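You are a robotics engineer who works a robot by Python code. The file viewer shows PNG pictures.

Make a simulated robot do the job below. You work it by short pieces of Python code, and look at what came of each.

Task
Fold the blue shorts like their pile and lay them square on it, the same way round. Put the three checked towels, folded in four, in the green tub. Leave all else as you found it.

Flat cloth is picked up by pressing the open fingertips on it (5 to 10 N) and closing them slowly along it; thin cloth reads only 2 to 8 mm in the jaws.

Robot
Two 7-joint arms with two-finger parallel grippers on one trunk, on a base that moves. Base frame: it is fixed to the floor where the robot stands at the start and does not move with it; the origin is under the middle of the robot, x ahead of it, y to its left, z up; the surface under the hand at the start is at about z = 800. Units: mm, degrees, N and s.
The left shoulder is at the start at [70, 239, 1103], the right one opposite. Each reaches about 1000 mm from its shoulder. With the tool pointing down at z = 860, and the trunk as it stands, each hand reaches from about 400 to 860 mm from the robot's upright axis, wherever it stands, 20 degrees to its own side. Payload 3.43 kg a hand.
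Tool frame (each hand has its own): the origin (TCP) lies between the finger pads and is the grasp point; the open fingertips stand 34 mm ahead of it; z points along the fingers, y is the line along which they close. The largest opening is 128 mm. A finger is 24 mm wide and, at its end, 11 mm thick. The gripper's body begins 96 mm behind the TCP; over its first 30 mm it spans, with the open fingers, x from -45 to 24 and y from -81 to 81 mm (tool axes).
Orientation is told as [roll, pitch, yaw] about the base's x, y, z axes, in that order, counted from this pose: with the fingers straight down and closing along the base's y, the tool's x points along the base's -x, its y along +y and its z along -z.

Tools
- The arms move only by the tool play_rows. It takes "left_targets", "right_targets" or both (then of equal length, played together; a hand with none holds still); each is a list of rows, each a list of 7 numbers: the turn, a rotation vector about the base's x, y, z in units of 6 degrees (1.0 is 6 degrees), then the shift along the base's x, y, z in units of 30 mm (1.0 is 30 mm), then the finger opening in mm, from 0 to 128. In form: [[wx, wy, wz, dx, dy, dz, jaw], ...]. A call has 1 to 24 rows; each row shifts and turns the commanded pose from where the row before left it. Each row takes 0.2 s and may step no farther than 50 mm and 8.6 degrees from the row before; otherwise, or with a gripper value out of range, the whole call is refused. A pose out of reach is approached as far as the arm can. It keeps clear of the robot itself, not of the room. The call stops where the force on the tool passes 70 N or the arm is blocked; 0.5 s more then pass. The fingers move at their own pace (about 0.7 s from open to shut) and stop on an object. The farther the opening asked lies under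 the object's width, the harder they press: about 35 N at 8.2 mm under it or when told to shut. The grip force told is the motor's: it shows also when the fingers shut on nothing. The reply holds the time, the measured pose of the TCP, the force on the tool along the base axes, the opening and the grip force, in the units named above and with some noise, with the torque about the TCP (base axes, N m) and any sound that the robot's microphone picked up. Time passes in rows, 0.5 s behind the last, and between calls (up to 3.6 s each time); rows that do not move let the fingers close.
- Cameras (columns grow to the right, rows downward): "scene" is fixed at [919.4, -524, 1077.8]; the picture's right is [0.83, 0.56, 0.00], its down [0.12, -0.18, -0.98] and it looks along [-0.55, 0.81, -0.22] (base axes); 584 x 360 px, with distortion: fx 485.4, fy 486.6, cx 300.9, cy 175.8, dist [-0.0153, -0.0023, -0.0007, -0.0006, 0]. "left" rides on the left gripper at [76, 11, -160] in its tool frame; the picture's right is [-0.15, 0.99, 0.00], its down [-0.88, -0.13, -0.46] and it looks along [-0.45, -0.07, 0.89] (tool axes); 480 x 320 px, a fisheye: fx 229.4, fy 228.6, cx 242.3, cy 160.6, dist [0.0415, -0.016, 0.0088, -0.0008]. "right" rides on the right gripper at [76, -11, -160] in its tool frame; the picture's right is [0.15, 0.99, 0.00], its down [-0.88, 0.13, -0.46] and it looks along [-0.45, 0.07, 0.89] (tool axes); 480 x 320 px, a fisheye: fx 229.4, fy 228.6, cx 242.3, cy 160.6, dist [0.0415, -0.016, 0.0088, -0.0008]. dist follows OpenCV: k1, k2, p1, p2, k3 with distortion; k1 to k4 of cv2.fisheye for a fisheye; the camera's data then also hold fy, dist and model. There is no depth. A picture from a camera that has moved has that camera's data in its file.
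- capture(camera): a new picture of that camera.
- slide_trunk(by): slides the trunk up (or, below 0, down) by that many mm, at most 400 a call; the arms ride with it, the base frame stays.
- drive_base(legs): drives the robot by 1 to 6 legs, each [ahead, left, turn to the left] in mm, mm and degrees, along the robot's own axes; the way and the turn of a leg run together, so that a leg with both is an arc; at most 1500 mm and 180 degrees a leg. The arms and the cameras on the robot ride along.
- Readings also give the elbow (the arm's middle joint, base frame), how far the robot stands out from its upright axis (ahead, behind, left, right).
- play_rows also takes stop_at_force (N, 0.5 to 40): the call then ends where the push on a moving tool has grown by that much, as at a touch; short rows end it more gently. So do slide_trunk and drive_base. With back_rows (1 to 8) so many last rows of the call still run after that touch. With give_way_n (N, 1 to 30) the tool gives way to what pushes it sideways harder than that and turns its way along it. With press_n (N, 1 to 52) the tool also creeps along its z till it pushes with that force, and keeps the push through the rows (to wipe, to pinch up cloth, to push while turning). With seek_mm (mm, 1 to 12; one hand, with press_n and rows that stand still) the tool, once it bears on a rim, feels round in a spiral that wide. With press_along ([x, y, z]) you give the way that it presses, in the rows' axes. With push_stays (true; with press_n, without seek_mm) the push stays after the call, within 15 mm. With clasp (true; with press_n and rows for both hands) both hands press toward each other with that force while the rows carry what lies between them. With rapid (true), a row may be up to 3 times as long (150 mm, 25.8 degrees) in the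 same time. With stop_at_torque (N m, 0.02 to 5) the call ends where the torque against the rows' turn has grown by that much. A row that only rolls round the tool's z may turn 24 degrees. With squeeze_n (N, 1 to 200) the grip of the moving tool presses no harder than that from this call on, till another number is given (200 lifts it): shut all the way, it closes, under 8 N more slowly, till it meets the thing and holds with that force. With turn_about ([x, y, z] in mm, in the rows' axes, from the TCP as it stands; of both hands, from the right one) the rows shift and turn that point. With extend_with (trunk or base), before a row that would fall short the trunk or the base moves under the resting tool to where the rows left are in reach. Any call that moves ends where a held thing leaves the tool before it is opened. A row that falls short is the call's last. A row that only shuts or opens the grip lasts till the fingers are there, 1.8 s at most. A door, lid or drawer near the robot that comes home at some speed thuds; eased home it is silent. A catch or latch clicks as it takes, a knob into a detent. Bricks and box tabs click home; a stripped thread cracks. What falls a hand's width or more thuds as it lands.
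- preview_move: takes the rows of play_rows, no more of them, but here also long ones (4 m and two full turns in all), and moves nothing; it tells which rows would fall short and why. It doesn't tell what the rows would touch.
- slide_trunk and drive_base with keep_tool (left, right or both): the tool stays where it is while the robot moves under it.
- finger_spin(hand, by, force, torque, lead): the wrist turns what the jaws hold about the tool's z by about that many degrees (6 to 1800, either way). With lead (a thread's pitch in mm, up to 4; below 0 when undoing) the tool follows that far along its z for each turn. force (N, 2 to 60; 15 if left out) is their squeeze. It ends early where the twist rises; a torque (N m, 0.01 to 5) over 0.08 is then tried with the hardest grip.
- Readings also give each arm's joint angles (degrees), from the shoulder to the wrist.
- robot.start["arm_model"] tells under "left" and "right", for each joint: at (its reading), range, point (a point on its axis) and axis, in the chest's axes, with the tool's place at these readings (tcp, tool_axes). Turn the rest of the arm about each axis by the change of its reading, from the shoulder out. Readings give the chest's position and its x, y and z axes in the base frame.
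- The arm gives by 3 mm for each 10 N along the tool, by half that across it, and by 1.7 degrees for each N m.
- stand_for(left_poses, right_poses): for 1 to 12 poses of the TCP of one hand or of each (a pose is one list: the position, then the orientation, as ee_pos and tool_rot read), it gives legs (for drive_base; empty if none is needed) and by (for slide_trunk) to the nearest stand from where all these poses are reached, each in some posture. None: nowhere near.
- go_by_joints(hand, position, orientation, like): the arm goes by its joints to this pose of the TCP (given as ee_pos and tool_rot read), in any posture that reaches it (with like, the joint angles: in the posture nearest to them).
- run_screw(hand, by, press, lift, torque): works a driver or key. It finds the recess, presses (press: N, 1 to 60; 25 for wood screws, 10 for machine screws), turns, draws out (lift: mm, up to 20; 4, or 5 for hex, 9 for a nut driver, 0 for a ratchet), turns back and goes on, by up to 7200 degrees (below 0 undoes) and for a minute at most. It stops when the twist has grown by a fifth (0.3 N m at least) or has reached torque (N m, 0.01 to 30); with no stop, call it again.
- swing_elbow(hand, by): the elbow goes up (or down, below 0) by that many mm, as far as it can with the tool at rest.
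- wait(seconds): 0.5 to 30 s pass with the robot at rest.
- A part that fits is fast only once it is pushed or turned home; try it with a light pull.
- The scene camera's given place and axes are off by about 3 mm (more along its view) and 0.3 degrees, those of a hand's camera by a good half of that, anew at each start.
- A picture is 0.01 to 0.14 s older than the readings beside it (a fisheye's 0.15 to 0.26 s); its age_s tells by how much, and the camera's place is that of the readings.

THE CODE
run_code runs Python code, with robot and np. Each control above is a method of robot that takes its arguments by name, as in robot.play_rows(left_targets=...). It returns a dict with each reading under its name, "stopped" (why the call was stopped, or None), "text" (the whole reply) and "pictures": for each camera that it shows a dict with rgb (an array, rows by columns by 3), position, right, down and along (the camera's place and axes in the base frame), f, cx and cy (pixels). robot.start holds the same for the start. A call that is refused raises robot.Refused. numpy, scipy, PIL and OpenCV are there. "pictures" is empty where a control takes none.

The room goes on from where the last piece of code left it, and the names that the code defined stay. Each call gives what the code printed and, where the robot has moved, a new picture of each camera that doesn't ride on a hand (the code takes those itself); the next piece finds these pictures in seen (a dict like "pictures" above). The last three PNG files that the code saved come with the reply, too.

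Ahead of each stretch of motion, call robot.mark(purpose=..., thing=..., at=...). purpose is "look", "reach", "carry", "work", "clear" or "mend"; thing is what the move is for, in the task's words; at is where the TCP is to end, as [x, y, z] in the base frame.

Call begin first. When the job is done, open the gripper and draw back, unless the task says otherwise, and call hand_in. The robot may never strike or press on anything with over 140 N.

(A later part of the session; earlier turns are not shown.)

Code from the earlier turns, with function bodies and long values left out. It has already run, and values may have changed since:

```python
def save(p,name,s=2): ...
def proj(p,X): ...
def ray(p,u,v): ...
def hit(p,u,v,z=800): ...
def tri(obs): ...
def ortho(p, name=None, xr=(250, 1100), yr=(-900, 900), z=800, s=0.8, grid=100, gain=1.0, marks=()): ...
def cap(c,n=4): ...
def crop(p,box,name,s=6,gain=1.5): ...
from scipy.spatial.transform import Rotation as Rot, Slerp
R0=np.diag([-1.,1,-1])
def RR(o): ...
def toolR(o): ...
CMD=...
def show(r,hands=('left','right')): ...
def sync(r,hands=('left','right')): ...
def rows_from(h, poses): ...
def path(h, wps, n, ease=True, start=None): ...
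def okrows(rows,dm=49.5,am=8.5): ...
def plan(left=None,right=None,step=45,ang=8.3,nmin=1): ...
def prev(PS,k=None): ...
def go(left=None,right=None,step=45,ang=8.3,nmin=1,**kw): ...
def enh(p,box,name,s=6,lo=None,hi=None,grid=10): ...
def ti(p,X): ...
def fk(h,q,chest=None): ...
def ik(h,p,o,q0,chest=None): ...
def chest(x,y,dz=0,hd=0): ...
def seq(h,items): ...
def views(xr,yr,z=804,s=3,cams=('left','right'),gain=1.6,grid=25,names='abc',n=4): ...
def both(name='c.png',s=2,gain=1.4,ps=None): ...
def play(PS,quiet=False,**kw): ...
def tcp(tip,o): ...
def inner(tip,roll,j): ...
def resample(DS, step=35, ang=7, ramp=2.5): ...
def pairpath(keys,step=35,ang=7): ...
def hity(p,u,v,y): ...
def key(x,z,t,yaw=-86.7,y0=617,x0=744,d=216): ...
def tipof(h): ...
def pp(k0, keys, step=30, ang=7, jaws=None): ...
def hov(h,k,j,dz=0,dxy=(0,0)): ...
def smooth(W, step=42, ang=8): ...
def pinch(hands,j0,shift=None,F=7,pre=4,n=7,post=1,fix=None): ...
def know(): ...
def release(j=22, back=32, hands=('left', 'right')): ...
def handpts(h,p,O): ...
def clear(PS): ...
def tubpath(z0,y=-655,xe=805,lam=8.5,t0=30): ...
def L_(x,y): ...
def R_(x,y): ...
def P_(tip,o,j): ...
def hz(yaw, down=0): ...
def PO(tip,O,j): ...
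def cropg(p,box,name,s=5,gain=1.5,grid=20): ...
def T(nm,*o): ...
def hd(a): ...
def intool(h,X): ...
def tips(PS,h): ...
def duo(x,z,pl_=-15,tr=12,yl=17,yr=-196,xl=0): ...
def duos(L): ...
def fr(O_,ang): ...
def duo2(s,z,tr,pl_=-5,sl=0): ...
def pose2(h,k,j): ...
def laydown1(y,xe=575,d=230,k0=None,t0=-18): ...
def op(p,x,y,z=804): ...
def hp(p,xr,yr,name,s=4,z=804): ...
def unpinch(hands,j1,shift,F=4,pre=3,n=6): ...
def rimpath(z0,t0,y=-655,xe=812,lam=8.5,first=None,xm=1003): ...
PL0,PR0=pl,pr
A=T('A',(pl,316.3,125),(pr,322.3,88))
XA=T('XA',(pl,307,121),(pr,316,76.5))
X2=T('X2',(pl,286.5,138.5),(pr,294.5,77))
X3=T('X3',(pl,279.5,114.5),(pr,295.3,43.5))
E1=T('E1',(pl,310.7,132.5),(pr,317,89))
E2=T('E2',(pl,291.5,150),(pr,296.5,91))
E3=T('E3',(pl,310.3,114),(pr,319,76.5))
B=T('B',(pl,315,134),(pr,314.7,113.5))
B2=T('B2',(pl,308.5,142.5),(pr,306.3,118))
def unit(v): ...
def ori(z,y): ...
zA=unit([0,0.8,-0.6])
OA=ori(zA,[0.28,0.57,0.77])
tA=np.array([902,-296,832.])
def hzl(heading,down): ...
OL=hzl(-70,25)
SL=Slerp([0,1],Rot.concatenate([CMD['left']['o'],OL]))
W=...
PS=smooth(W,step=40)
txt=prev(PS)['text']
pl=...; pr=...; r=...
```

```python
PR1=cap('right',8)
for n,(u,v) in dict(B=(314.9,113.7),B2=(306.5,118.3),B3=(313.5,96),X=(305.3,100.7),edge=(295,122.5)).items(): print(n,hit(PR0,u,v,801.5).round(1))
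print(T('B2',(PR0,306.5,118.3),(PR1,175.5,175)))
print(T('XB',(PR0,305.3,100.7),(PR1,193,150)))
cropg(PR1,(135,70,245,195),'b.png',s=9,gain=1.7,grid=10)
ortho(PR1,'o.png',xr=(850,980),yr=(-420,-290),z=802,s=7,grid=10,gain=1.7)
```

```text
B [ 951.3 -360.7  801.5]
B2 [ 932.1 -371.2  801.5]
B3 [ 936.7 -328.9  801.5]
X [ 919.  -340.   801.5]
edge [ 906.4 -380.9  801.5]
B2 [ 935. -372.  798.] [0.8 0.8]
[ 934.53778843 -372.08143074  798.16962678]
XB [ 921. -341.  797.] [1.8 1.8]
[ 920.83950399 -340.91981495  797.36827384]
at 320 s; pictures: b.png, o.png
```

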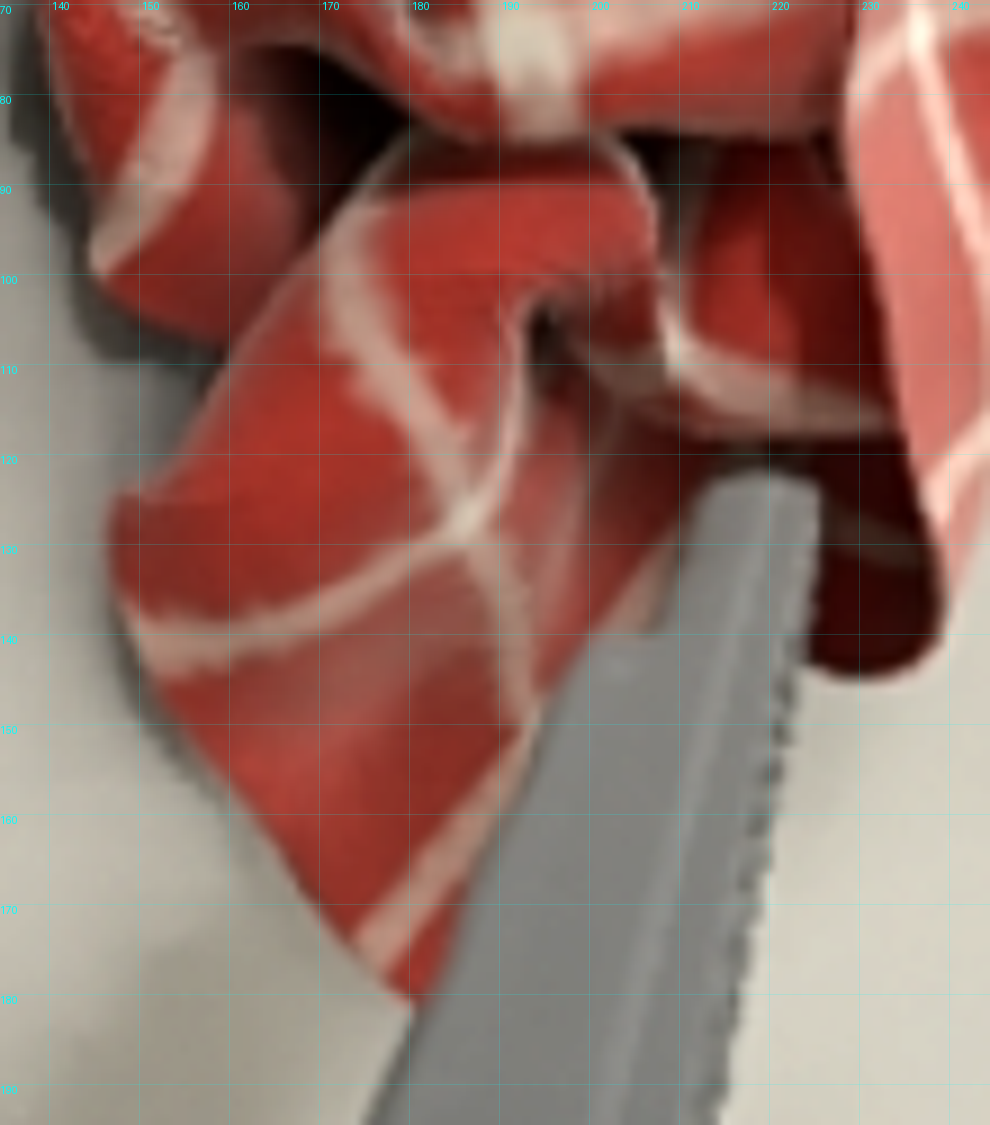

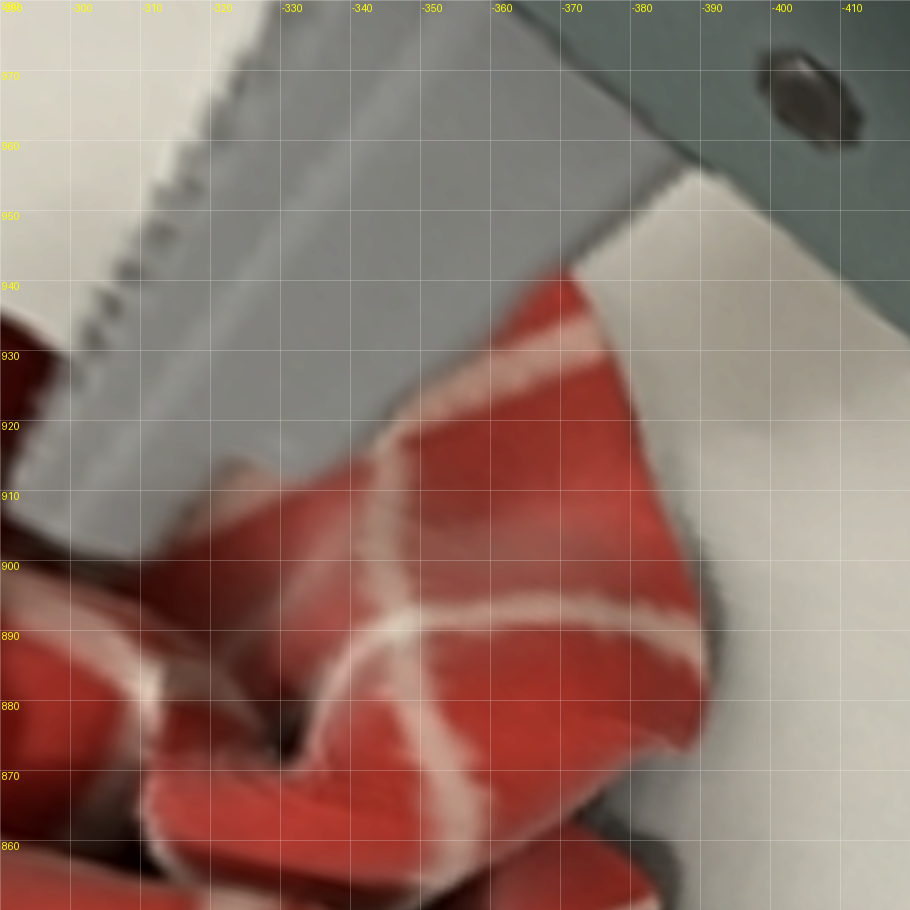

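```python
robot.mark(purpose='reach',thing='red checked towel',at=[920,-360,838])
OB=RR([0,0,-65]);SB=Slerp([0,1],Rot.concatenate([CMD['right']['o'],OB]))
PS=smooth({'right':[PO([910,-348,864],SB(0.45),31),PO([919,-359,848],SB(0.93),32),PO([920,-360,826],OB,32)]},step=22)
txt=prev(PS)['text'];print(len(PS['right']),txt[:400])
if 'every row' in txt:
    r=play(PS)
    pr=cap('right',5)
    ortho(pr,'o.png',xr=(850,980),yr=(-420,-290),z=802,s=6,grid=10,gain=1.7,marks=[(920,-360)])
    cropg(pr,(160,50,330,200),'b.png',s=6,gain=1.4,grid=10)
```

```text
every row is in reach
11 every row is in reach
t 322.9 stopped: None
  right [920.1, -360.6, 860.6] [0.1, 0.1, -65.3] F [0.6, -0.4, 0.2] gap 30.7 grip 0.0 q [94.8, 12.3, -105.8, 43.0, -75.9, 83.1, -85.4]
at 323 s; pictures: scene, o.png, b.png
```

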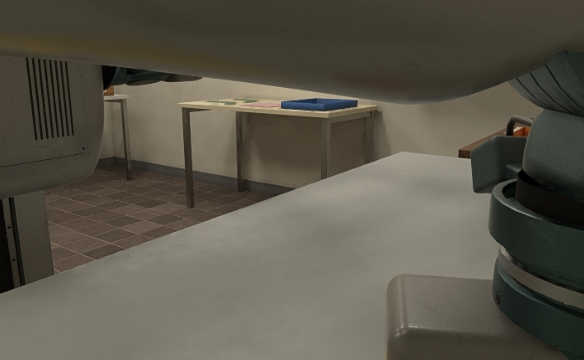

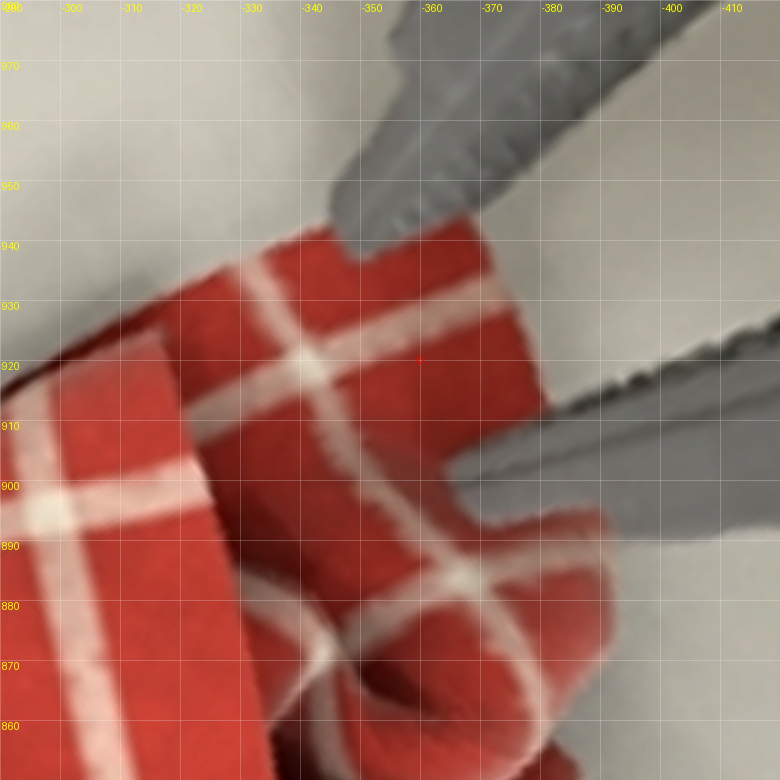

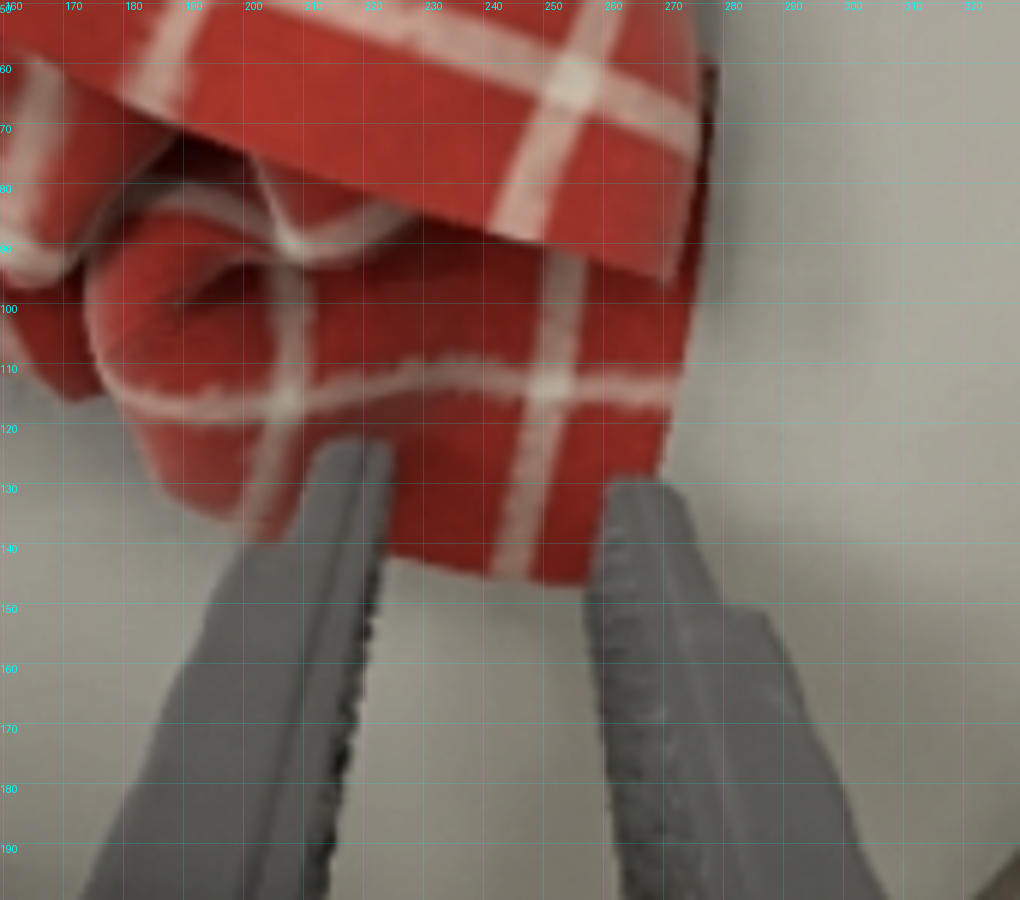

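```python
PS=plan(right=[PO([918,-361,806],OB,35)],step=10)
r=play(PS,quiet=True)
r=pinch(['right'],35,F=7,pre=3,n=7)
pr=cap('right',4)
cropg(pr,(160,50,330,200),'b.png',s=6,gain=1.4,grid=10)
```

```text
t 327.8 stopped: None
  right [918.3, -360.5, 835.5] [0.4, -0.5, -64.8] F [1.2, -1.0, 6.8] gap 2.4 grip 35.2 q [93.0, 12.6, -106.2, 44.2, -77.2, 80.9, -84.9]
at 328 s; pictures: scene, b.png
```

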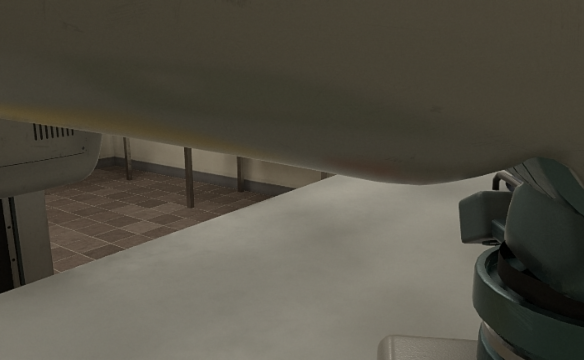

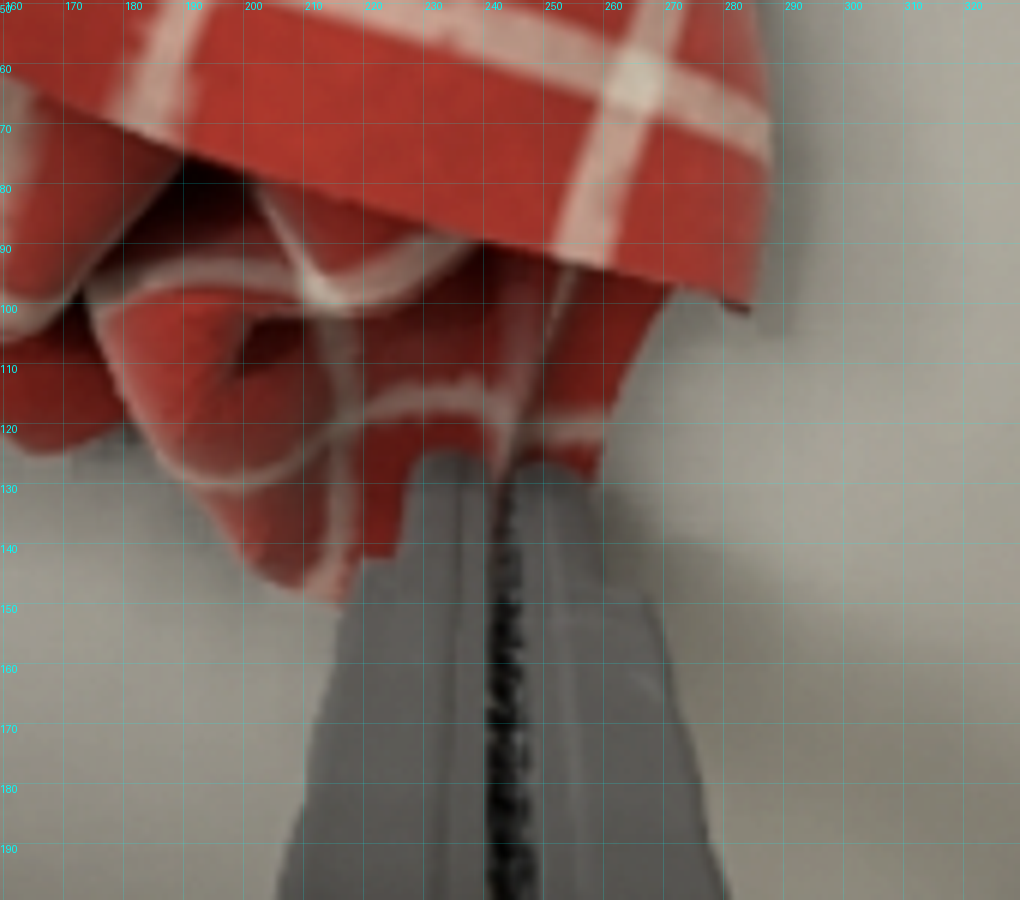

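```python
robot.mark(purpose='carry',thing='red checked towel',at=[700,-125,1290])
CMD['right']['p']=CMD['right']['p']-[0,0,2.5]
PS=smooth({'right':[PO([912,-362,870],[5,0,-65],0),PO([860,-335,1040],[20,0,-65],0),PO([790,-250,1210],[32,0,-65],0),PO([720,-115,1262],[35,0,-65],0)]},step=38)
txt=prev(PS)['text'];print(len(PS['right']),txt[:400])
if 'every row' in txt:
    r=play(PS)
    r=robot.wait(seconds=1.0)
    ps,pl,pr=cap('scene',4),cap('left',4),cap('right',4)
    both('c.png',2,1.3,(pl,pr));save(ps,'s.png',2)
```

```text
every row is in reach
18 every row is in reach
t 332.0 stopped: None
  right [702.6, -123.2, 1288.7] [34.7, 0.4, -64.7] F [1.1, -0.1, -0.8] gap 2.4 grip 35.4 q [134.1, 12.4, -90.1, 86.7, -74.6, 79.2, -36.6]
at 337 s; pictures: scene, c.png, s.png
```

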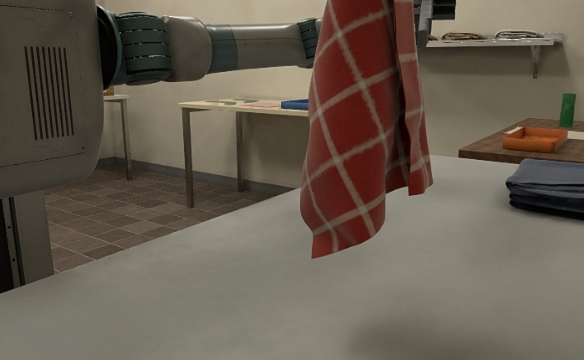

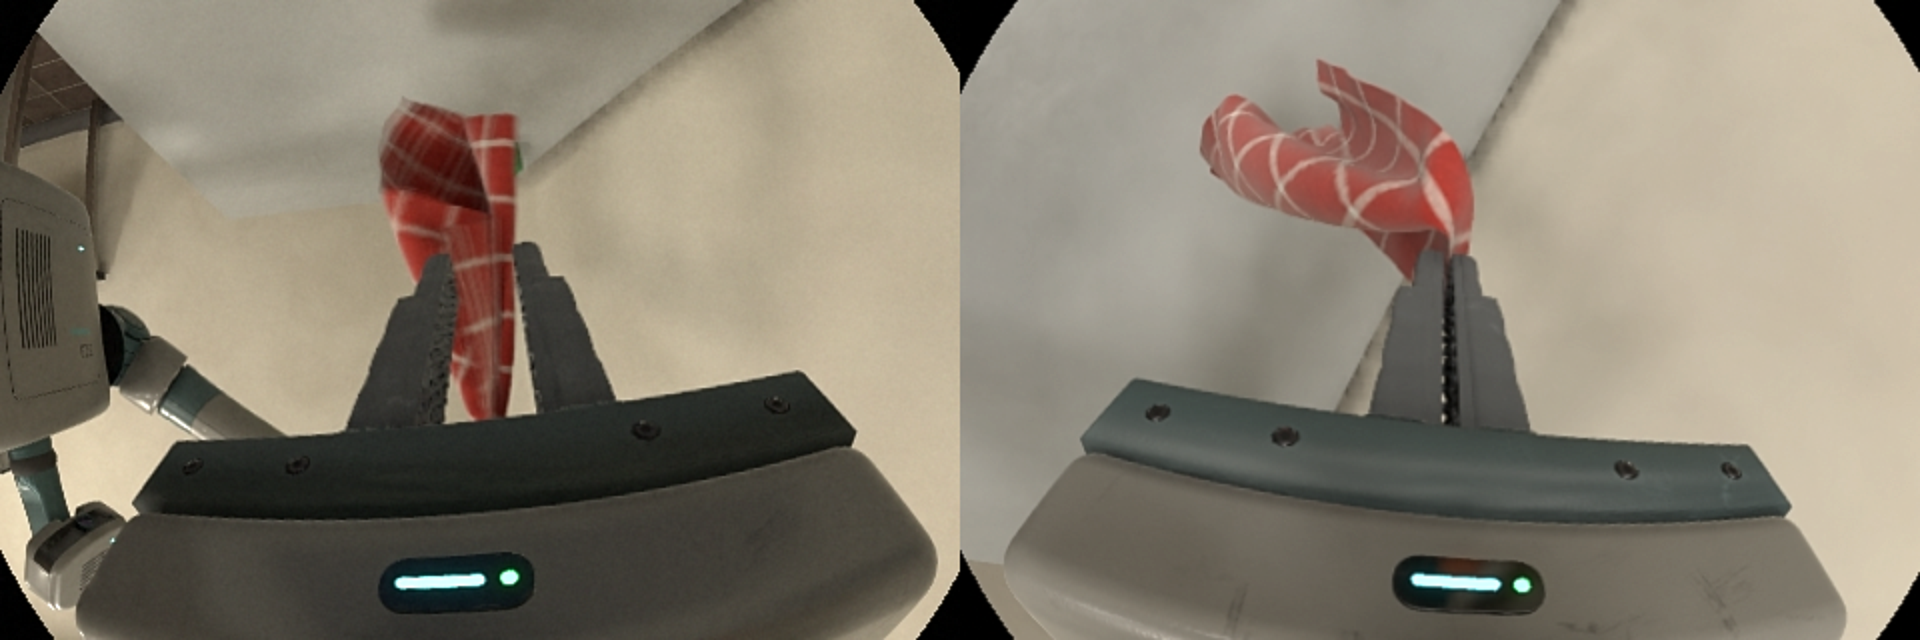

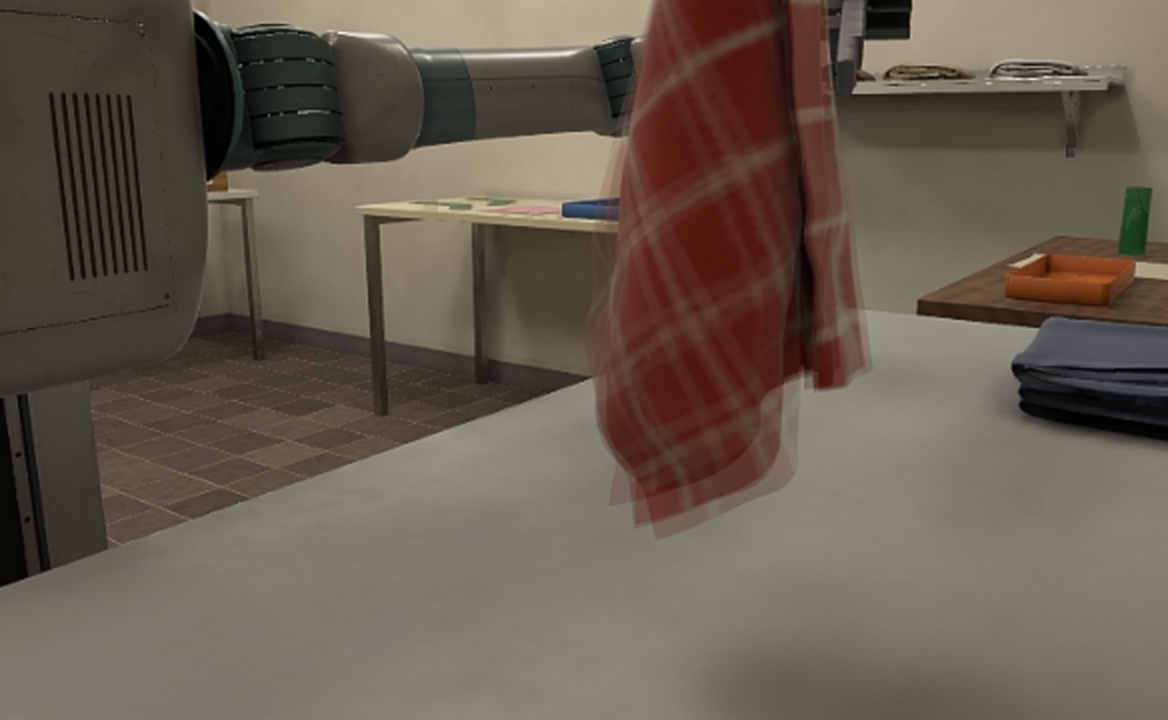

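```python
r=robot.wait(seconds=2.0)
ps,pl,pr=cap('scene',3),cap('left',3),cap('right',3)
cropg(ps,(280,0,460,280),'s.png',s=4,gain=1.7)
cropg(pl,(175,35,285,215),'a.png',s=6,gain=1.7,grid=10)
cropg(pr,(110,15,270,150),'b.png',s=7,gain=1.4,grid=10)
```

```text
at 339 s; pictures: scene, s.png, a.png, b.png
```

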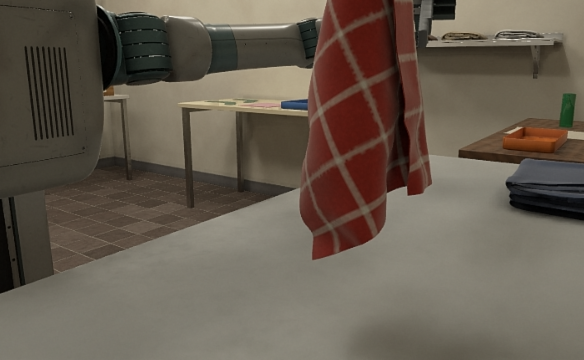

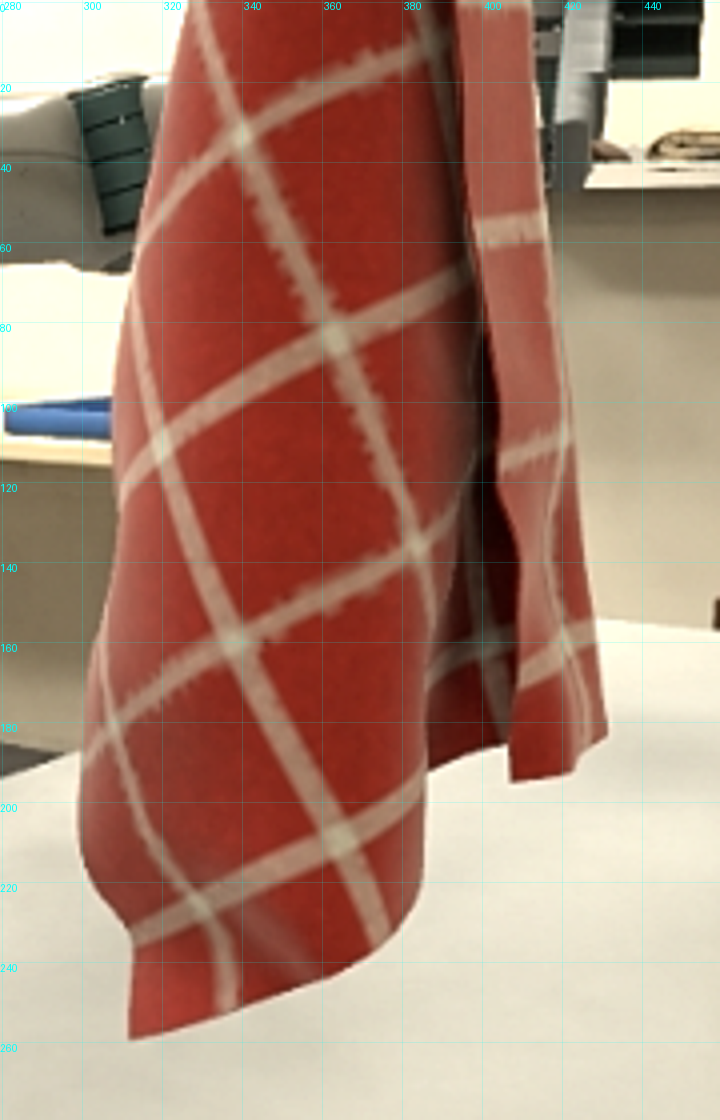

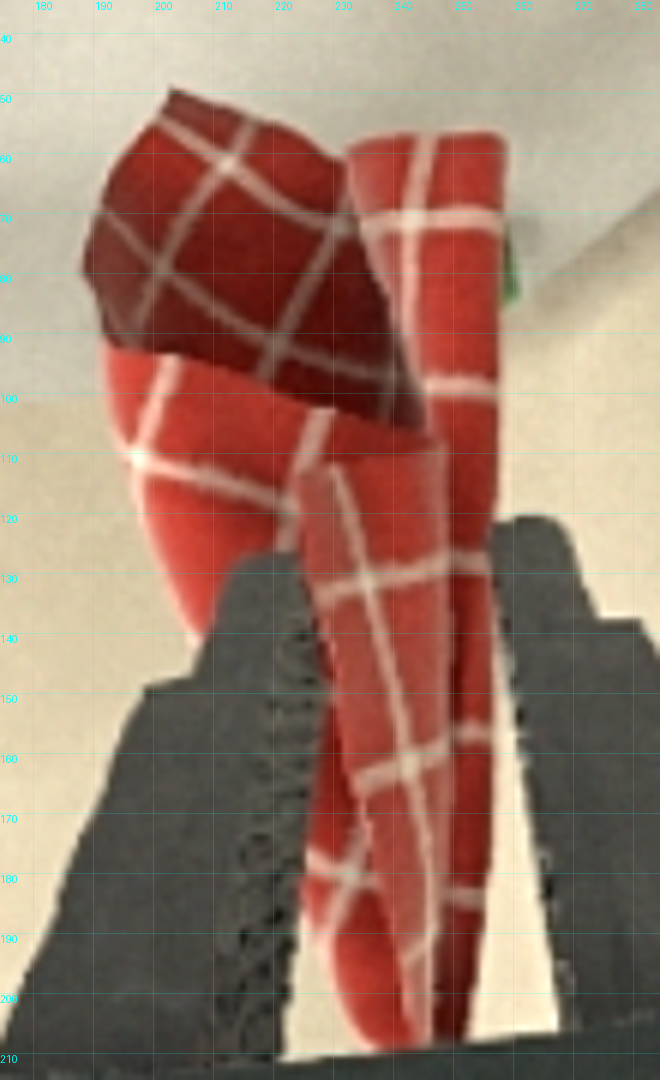

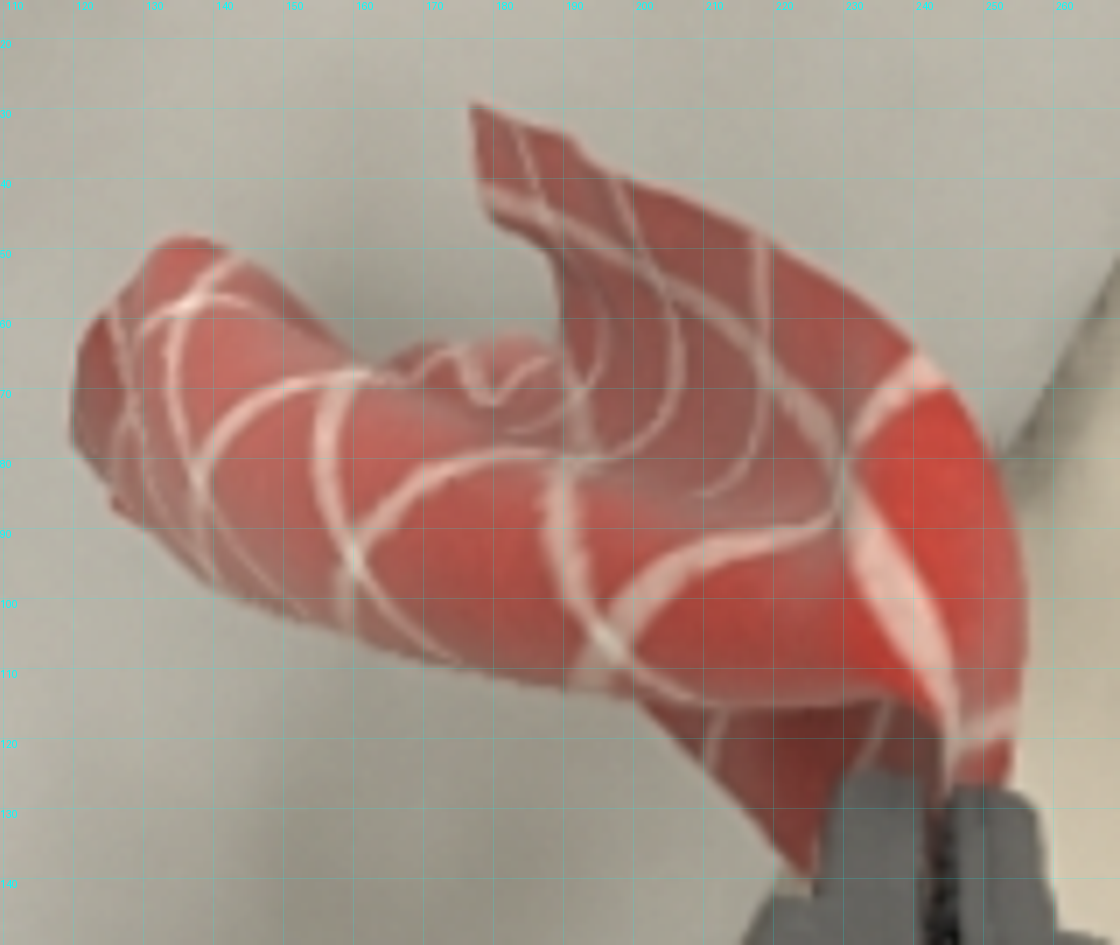

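```python
D=T('D',(pl,224,112.5),(pr,176.7,29.5))
Dl=T('long edge 22',(pl,230,111.5),(pr,178,42))
Ds=T('short edge 35',(pl,227,134),(pr,182.5,32.5))
DX=T('cross',(pl,235,131.5),(pr,186,45))
Ds2=T('short edge 85',(pl,233.5,165),(pr,196,39.5))
DX2=T('cross2',(pl,242.5,162),(pr,202,54))
print([round(np.linalg.norm(a-b),1) for a,b in((D,Dl),(D,Ds),(Ds,DX),(Ds,Ds2),(DX,DX2))])
print('bottom',T('bot',(pl,203,49.5),(ps,311.5,259)))
print('long corner',T('lc',(pr,224,140),(ps,406.5,194.5)))
print(tipof('right'),np.linalg.norm(D-tipof('right')))
```

```text
D [ 676.  -23. 1060.] [0.8 0.8]
long edge 22 [ 690.  -38. 1056.] [0.7 0.7]
short edge 35 [ 678.  -29. 1091.] [0.4 0.4]
cross [ 693.  -41. 1087.] [0.1 0.1]
short edge 85 [ 683.  -37. 1139.] [0.3 0.3]
cross2 [ 701.  -49. 1137.] [0.2 0.2]
[np.float64(20.4), np.float64(32.2), np.float64(20.2), np.float64(48.7), np.float64(50.4)]
bot [ 675. -147.  893.] [1.1 1.1]
bottom [ 675.24760318 -147.1352287   893.11471812]
lc [ 833. -180. 1017.] [54.9 54.9]
long corner [ 832.51935257 -180.26487436 1017.48251192]
[ 720.01557585 -114.75184475 1260.7477838 ] 225.34952858001924
at 339 s; pictures: none, as the robot has not moved
```

```python
robot.mark(purpose='reach',thing='red checked towel',at=[671,-13,1076])
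OD=hzl(-54,10);zD=(OD.as_matrix()@R0)[:,2];tD=np.array([691,-41.5,1070.5])
PS=smooth({'left':[PO(tD-zD*85,Slerp([0,1],Rot.concatenate([CMD['left']['o'],OD]))(0.85),28),PO(tD-zD*44,OD,28)]},step=25)
txt=prev(PS)['text'];print(len(PS['left']),txt[:400])
if 'every row' in txt:
    r=play(PS)
    pl,pr=cap('left',4),cap('right',4)
    cropg(pl,(185,60,305,200),'a.png',s=7,gain=1.7,grid=10)
    cropg(pr,(110,0,270,135),'b.png',s=7,gain=1.4,grid=10)
    for n,X in dict(D=D,Dl=Dl,Ds=Ds,DX=DX).items(): print(n,np.round(proj(pl,X)[:2],1),np.round(proj(pr,X)[:2],1),intool('left',X))
```

```text
every row is in reach
7 every row is in reach
t 341.0 stopped: None
  left [645.2, 21.4, 1083.9] [-0.4, -80.1, -53.4] F [-1.2, 2.1, 0.6] gap 26.6 grip 0.0 q [96.6, 81.3, -92.7, 134.8, 95.2, -11.9, -2.0]
D [240.3 116.4] [176.3  29.5] [14.6 -0.9 23.6]
Dl [242.  110.7] [177.7  42.1] [14.8  0.8 44. ]
Ds [242.6 146.3] [182.3  32.6] [-17.5  -3.4  23.7]
DX [247.5 138.3] [186.1  45.2] [-17.1   2.1  43.1]
at 341 s; pictures: scene, a.png, b.png
```

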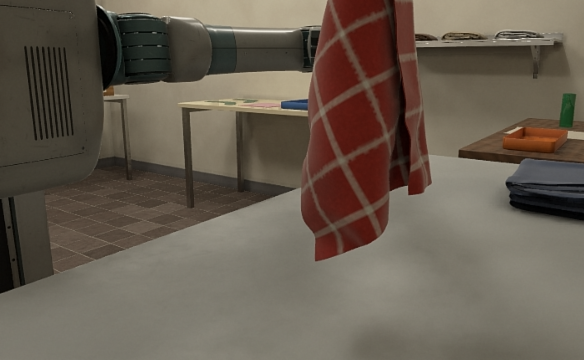

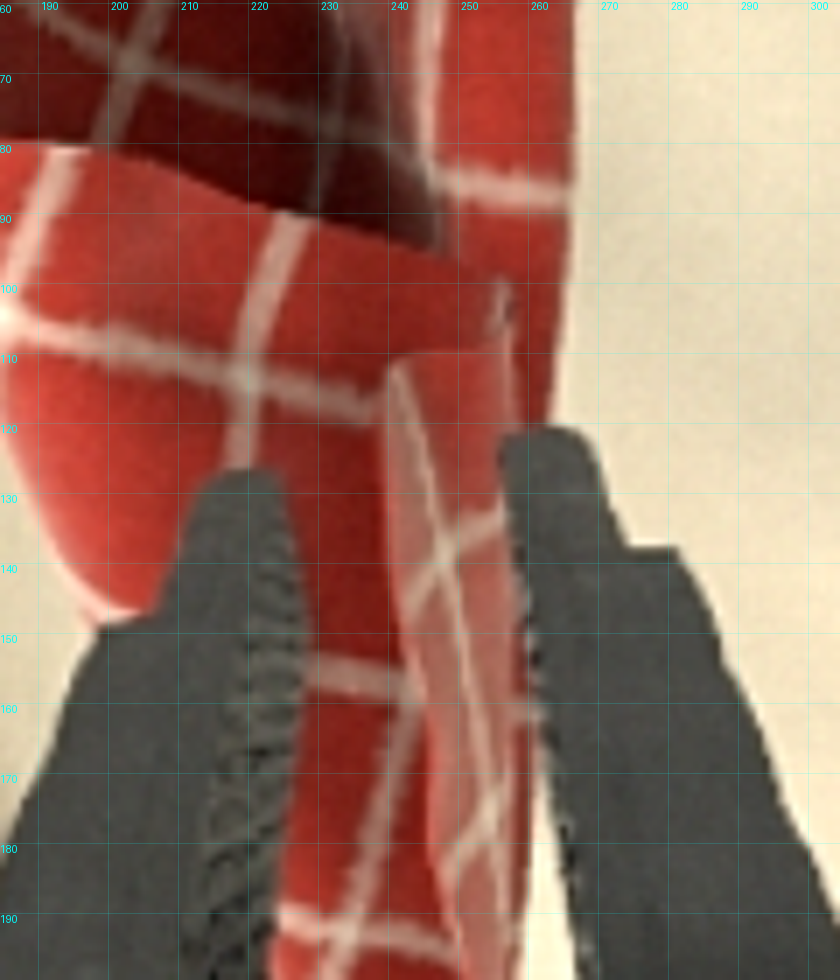

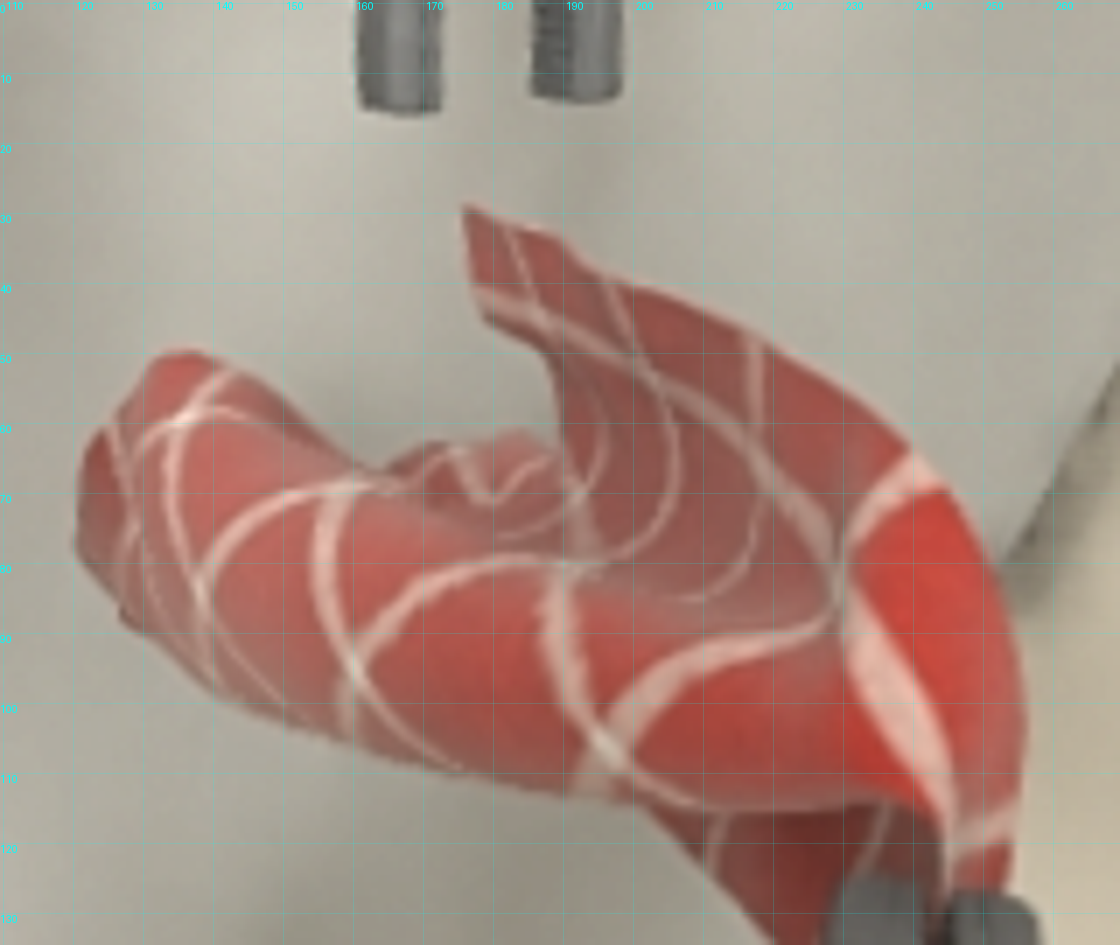

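```python
t=tipof('left')+zD*46
PS=plan(left=[PO(t,OD,27)],step=14)
PS['left']+= [(PS['left'][-1][0],PS['left'][-1][1],j) for j in (14,0,0)]
r=play(PS)
pl,pr=cap('left',3),cap('right',3)
both('c.png',2,1.4,(pl,pr))
print(tipof('left'),tipof('right'),np.linalg.norm(tipof('left')-tipof('right')))
```

```text
t 343.3 stopped: None
  left [671.8, -15.0, 1075.7] [-1.5, -80.0, -52.9] F [-1.4, 2.0, 1.0] gap 1.9 grip 34.6 q [94.9, 74.1, -92.8, 132.9, 70.2, -11.2, 22.4]
[ 691.28070887  -42.23358592 1069.79798513] [ 719.31557585 -114.65184475 1260.7477838 ] 206.13632283236439
at 344 s; pictures: scene, c.png
```

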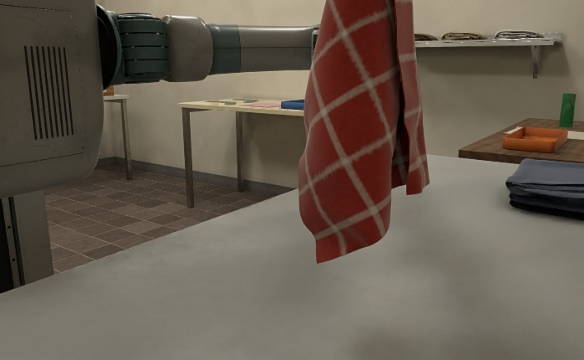

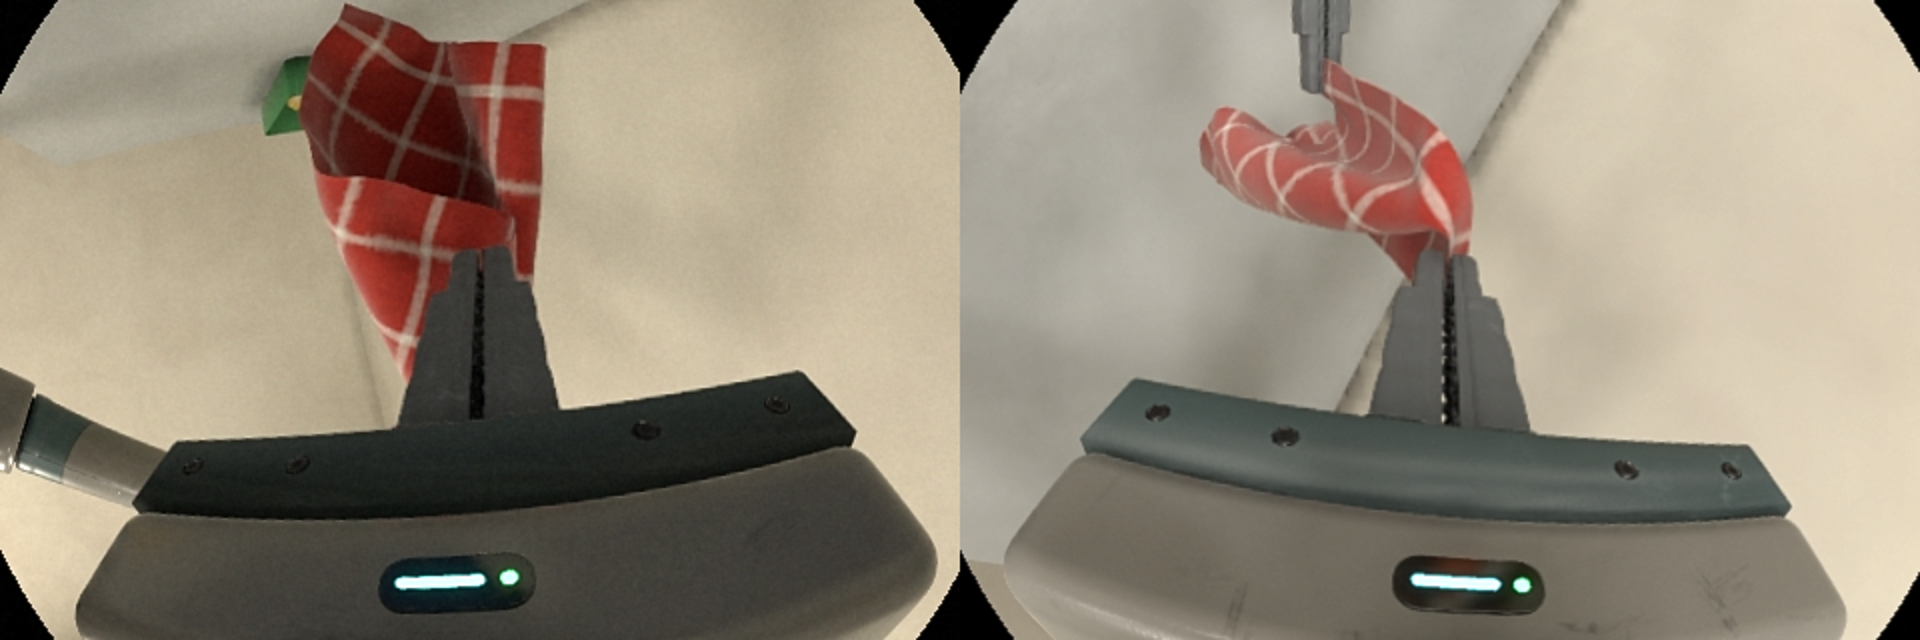

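```python
robot.mark(purpose='work',thing='red checked towel',at=[815,-150,1195])
OE=RR([22,0,-90])
SL=Slerp([0,1],Rot.concatenate([CMD['left']['o'],OE]));SR=Slerp([0,1],Rot.concatenate([CMD['right']['o'],OE]))
R_=[np.array(v,float) for v in ([752,-185,1230],[795,-243,1185],[830,-266,1152])]
V=[np.array(v,float) for v in ([-22,160,-140],[-8,218,-55],[0,230,25])]
W={'left':[PO(a+b,SL(f),0) for a,b,f in zip(R_,V,(.33,.68,1))],'right':[PO(a,SR(f),0) for a,f in zip(R_,(.33,.68,1))]}
PS=smooth(W,step=28,ang=6)
txt=prev(PS)['text'];print(len(PS['left']),txt[:400]);clear(PS)
print(np.linalg.norm(tips(PS,'left')-tips(PS,'right'),axis=1).round())
if 'every row' in txt:
    r=play(PS)
    ps,pl,pr=cap('scene',1),cap('left',1),cap('right',1)
    both('c.png',2,1.3,(pl,pr));save(ps,'s.png',2)
```

```text
every row is in reach
16 every row is in reach
hand clearance [188, 188, 189, 191, 192, 193, 194, 196, 184, 168, 151, 134, 116, 98, 83, 76]
[206. 207. 209. 211. 213. 215. 216. 219. 221. 224. 226. 228. 229. 231.
 231. 231.]
t 347.6 stopped: None
  left [817.4, -36.8, 1208.9] [22.2, -0.1, -90.2] F [-0.1, 1.2, -0.8] gap 1.9 grip 34.3 q [128.3, 26.5, -102.5, 78.6, 105.0, -87.6, -39.9]
  right [817.3, -266.9, 1183.4] [22.0, -0.3, -90.3] F [-0.6, 0.1, -0.1] gap 2.4 grip 35.3 q [126.0, 17.0, -101.8, 76.9, -75.7, 85.9, -31.8]
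at 349 s; pictures: scene, c.png, s.png
```

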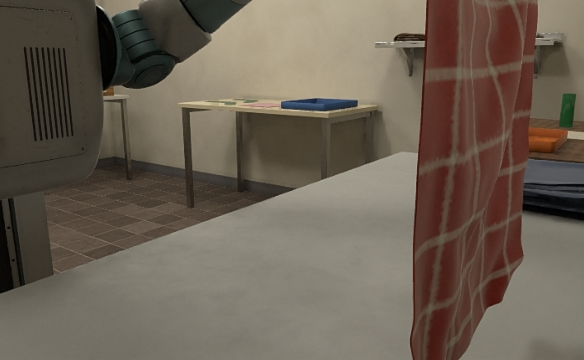

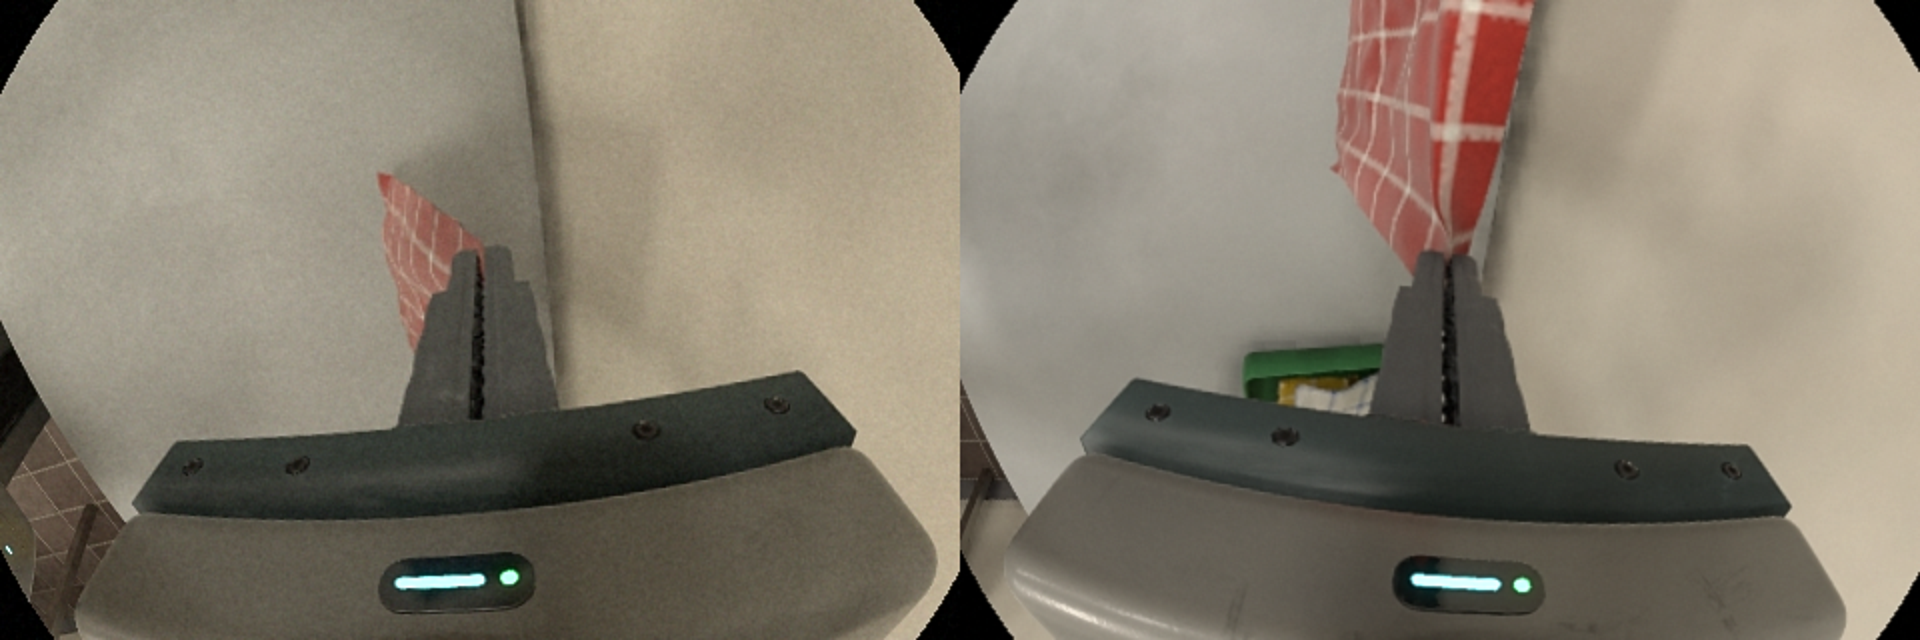

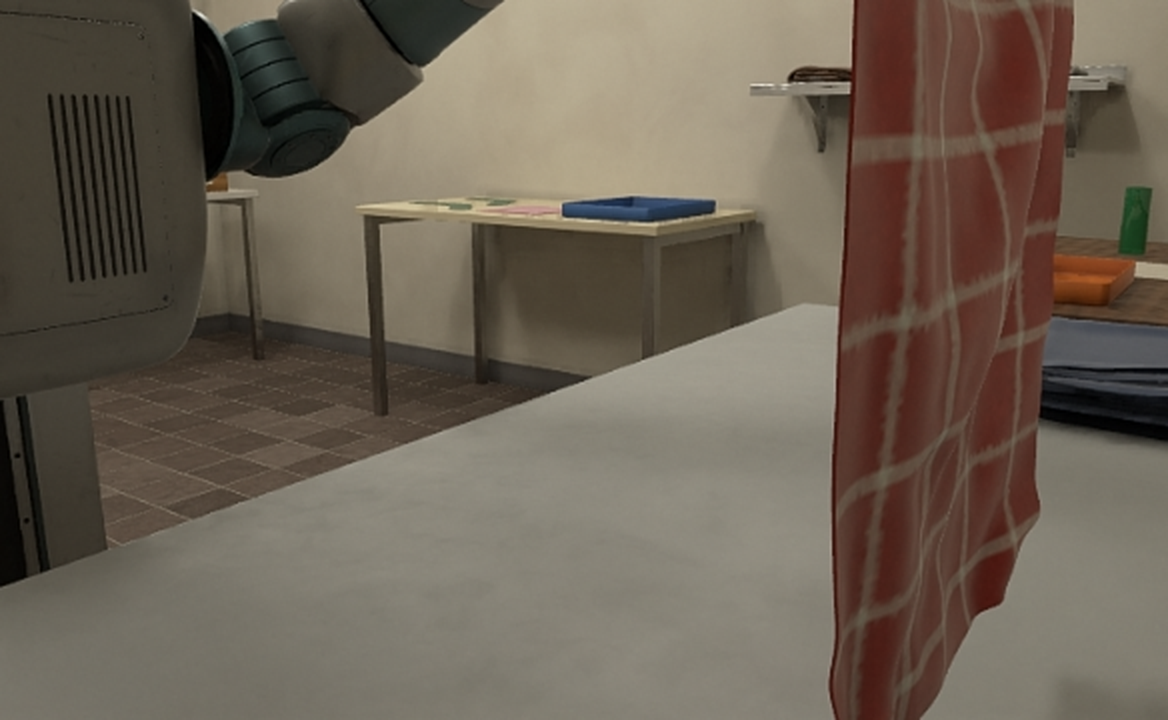

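```python
ps,pl,pr=cap('scene',2),cap('left',2),cap('right',2)
cropg(ps,(390,120,560,360),'s.png',s=4,gain=1.8)
cropg(pl,(175,70,265,190),'a.png',s=8,gain=1.7,grid=10)
cropg(pr,(170,0,300,150),'b.png',s=7,gain=1.4,grid=10)
```

```text
at 349 s; pictures: s.png, a.png, b.png
```

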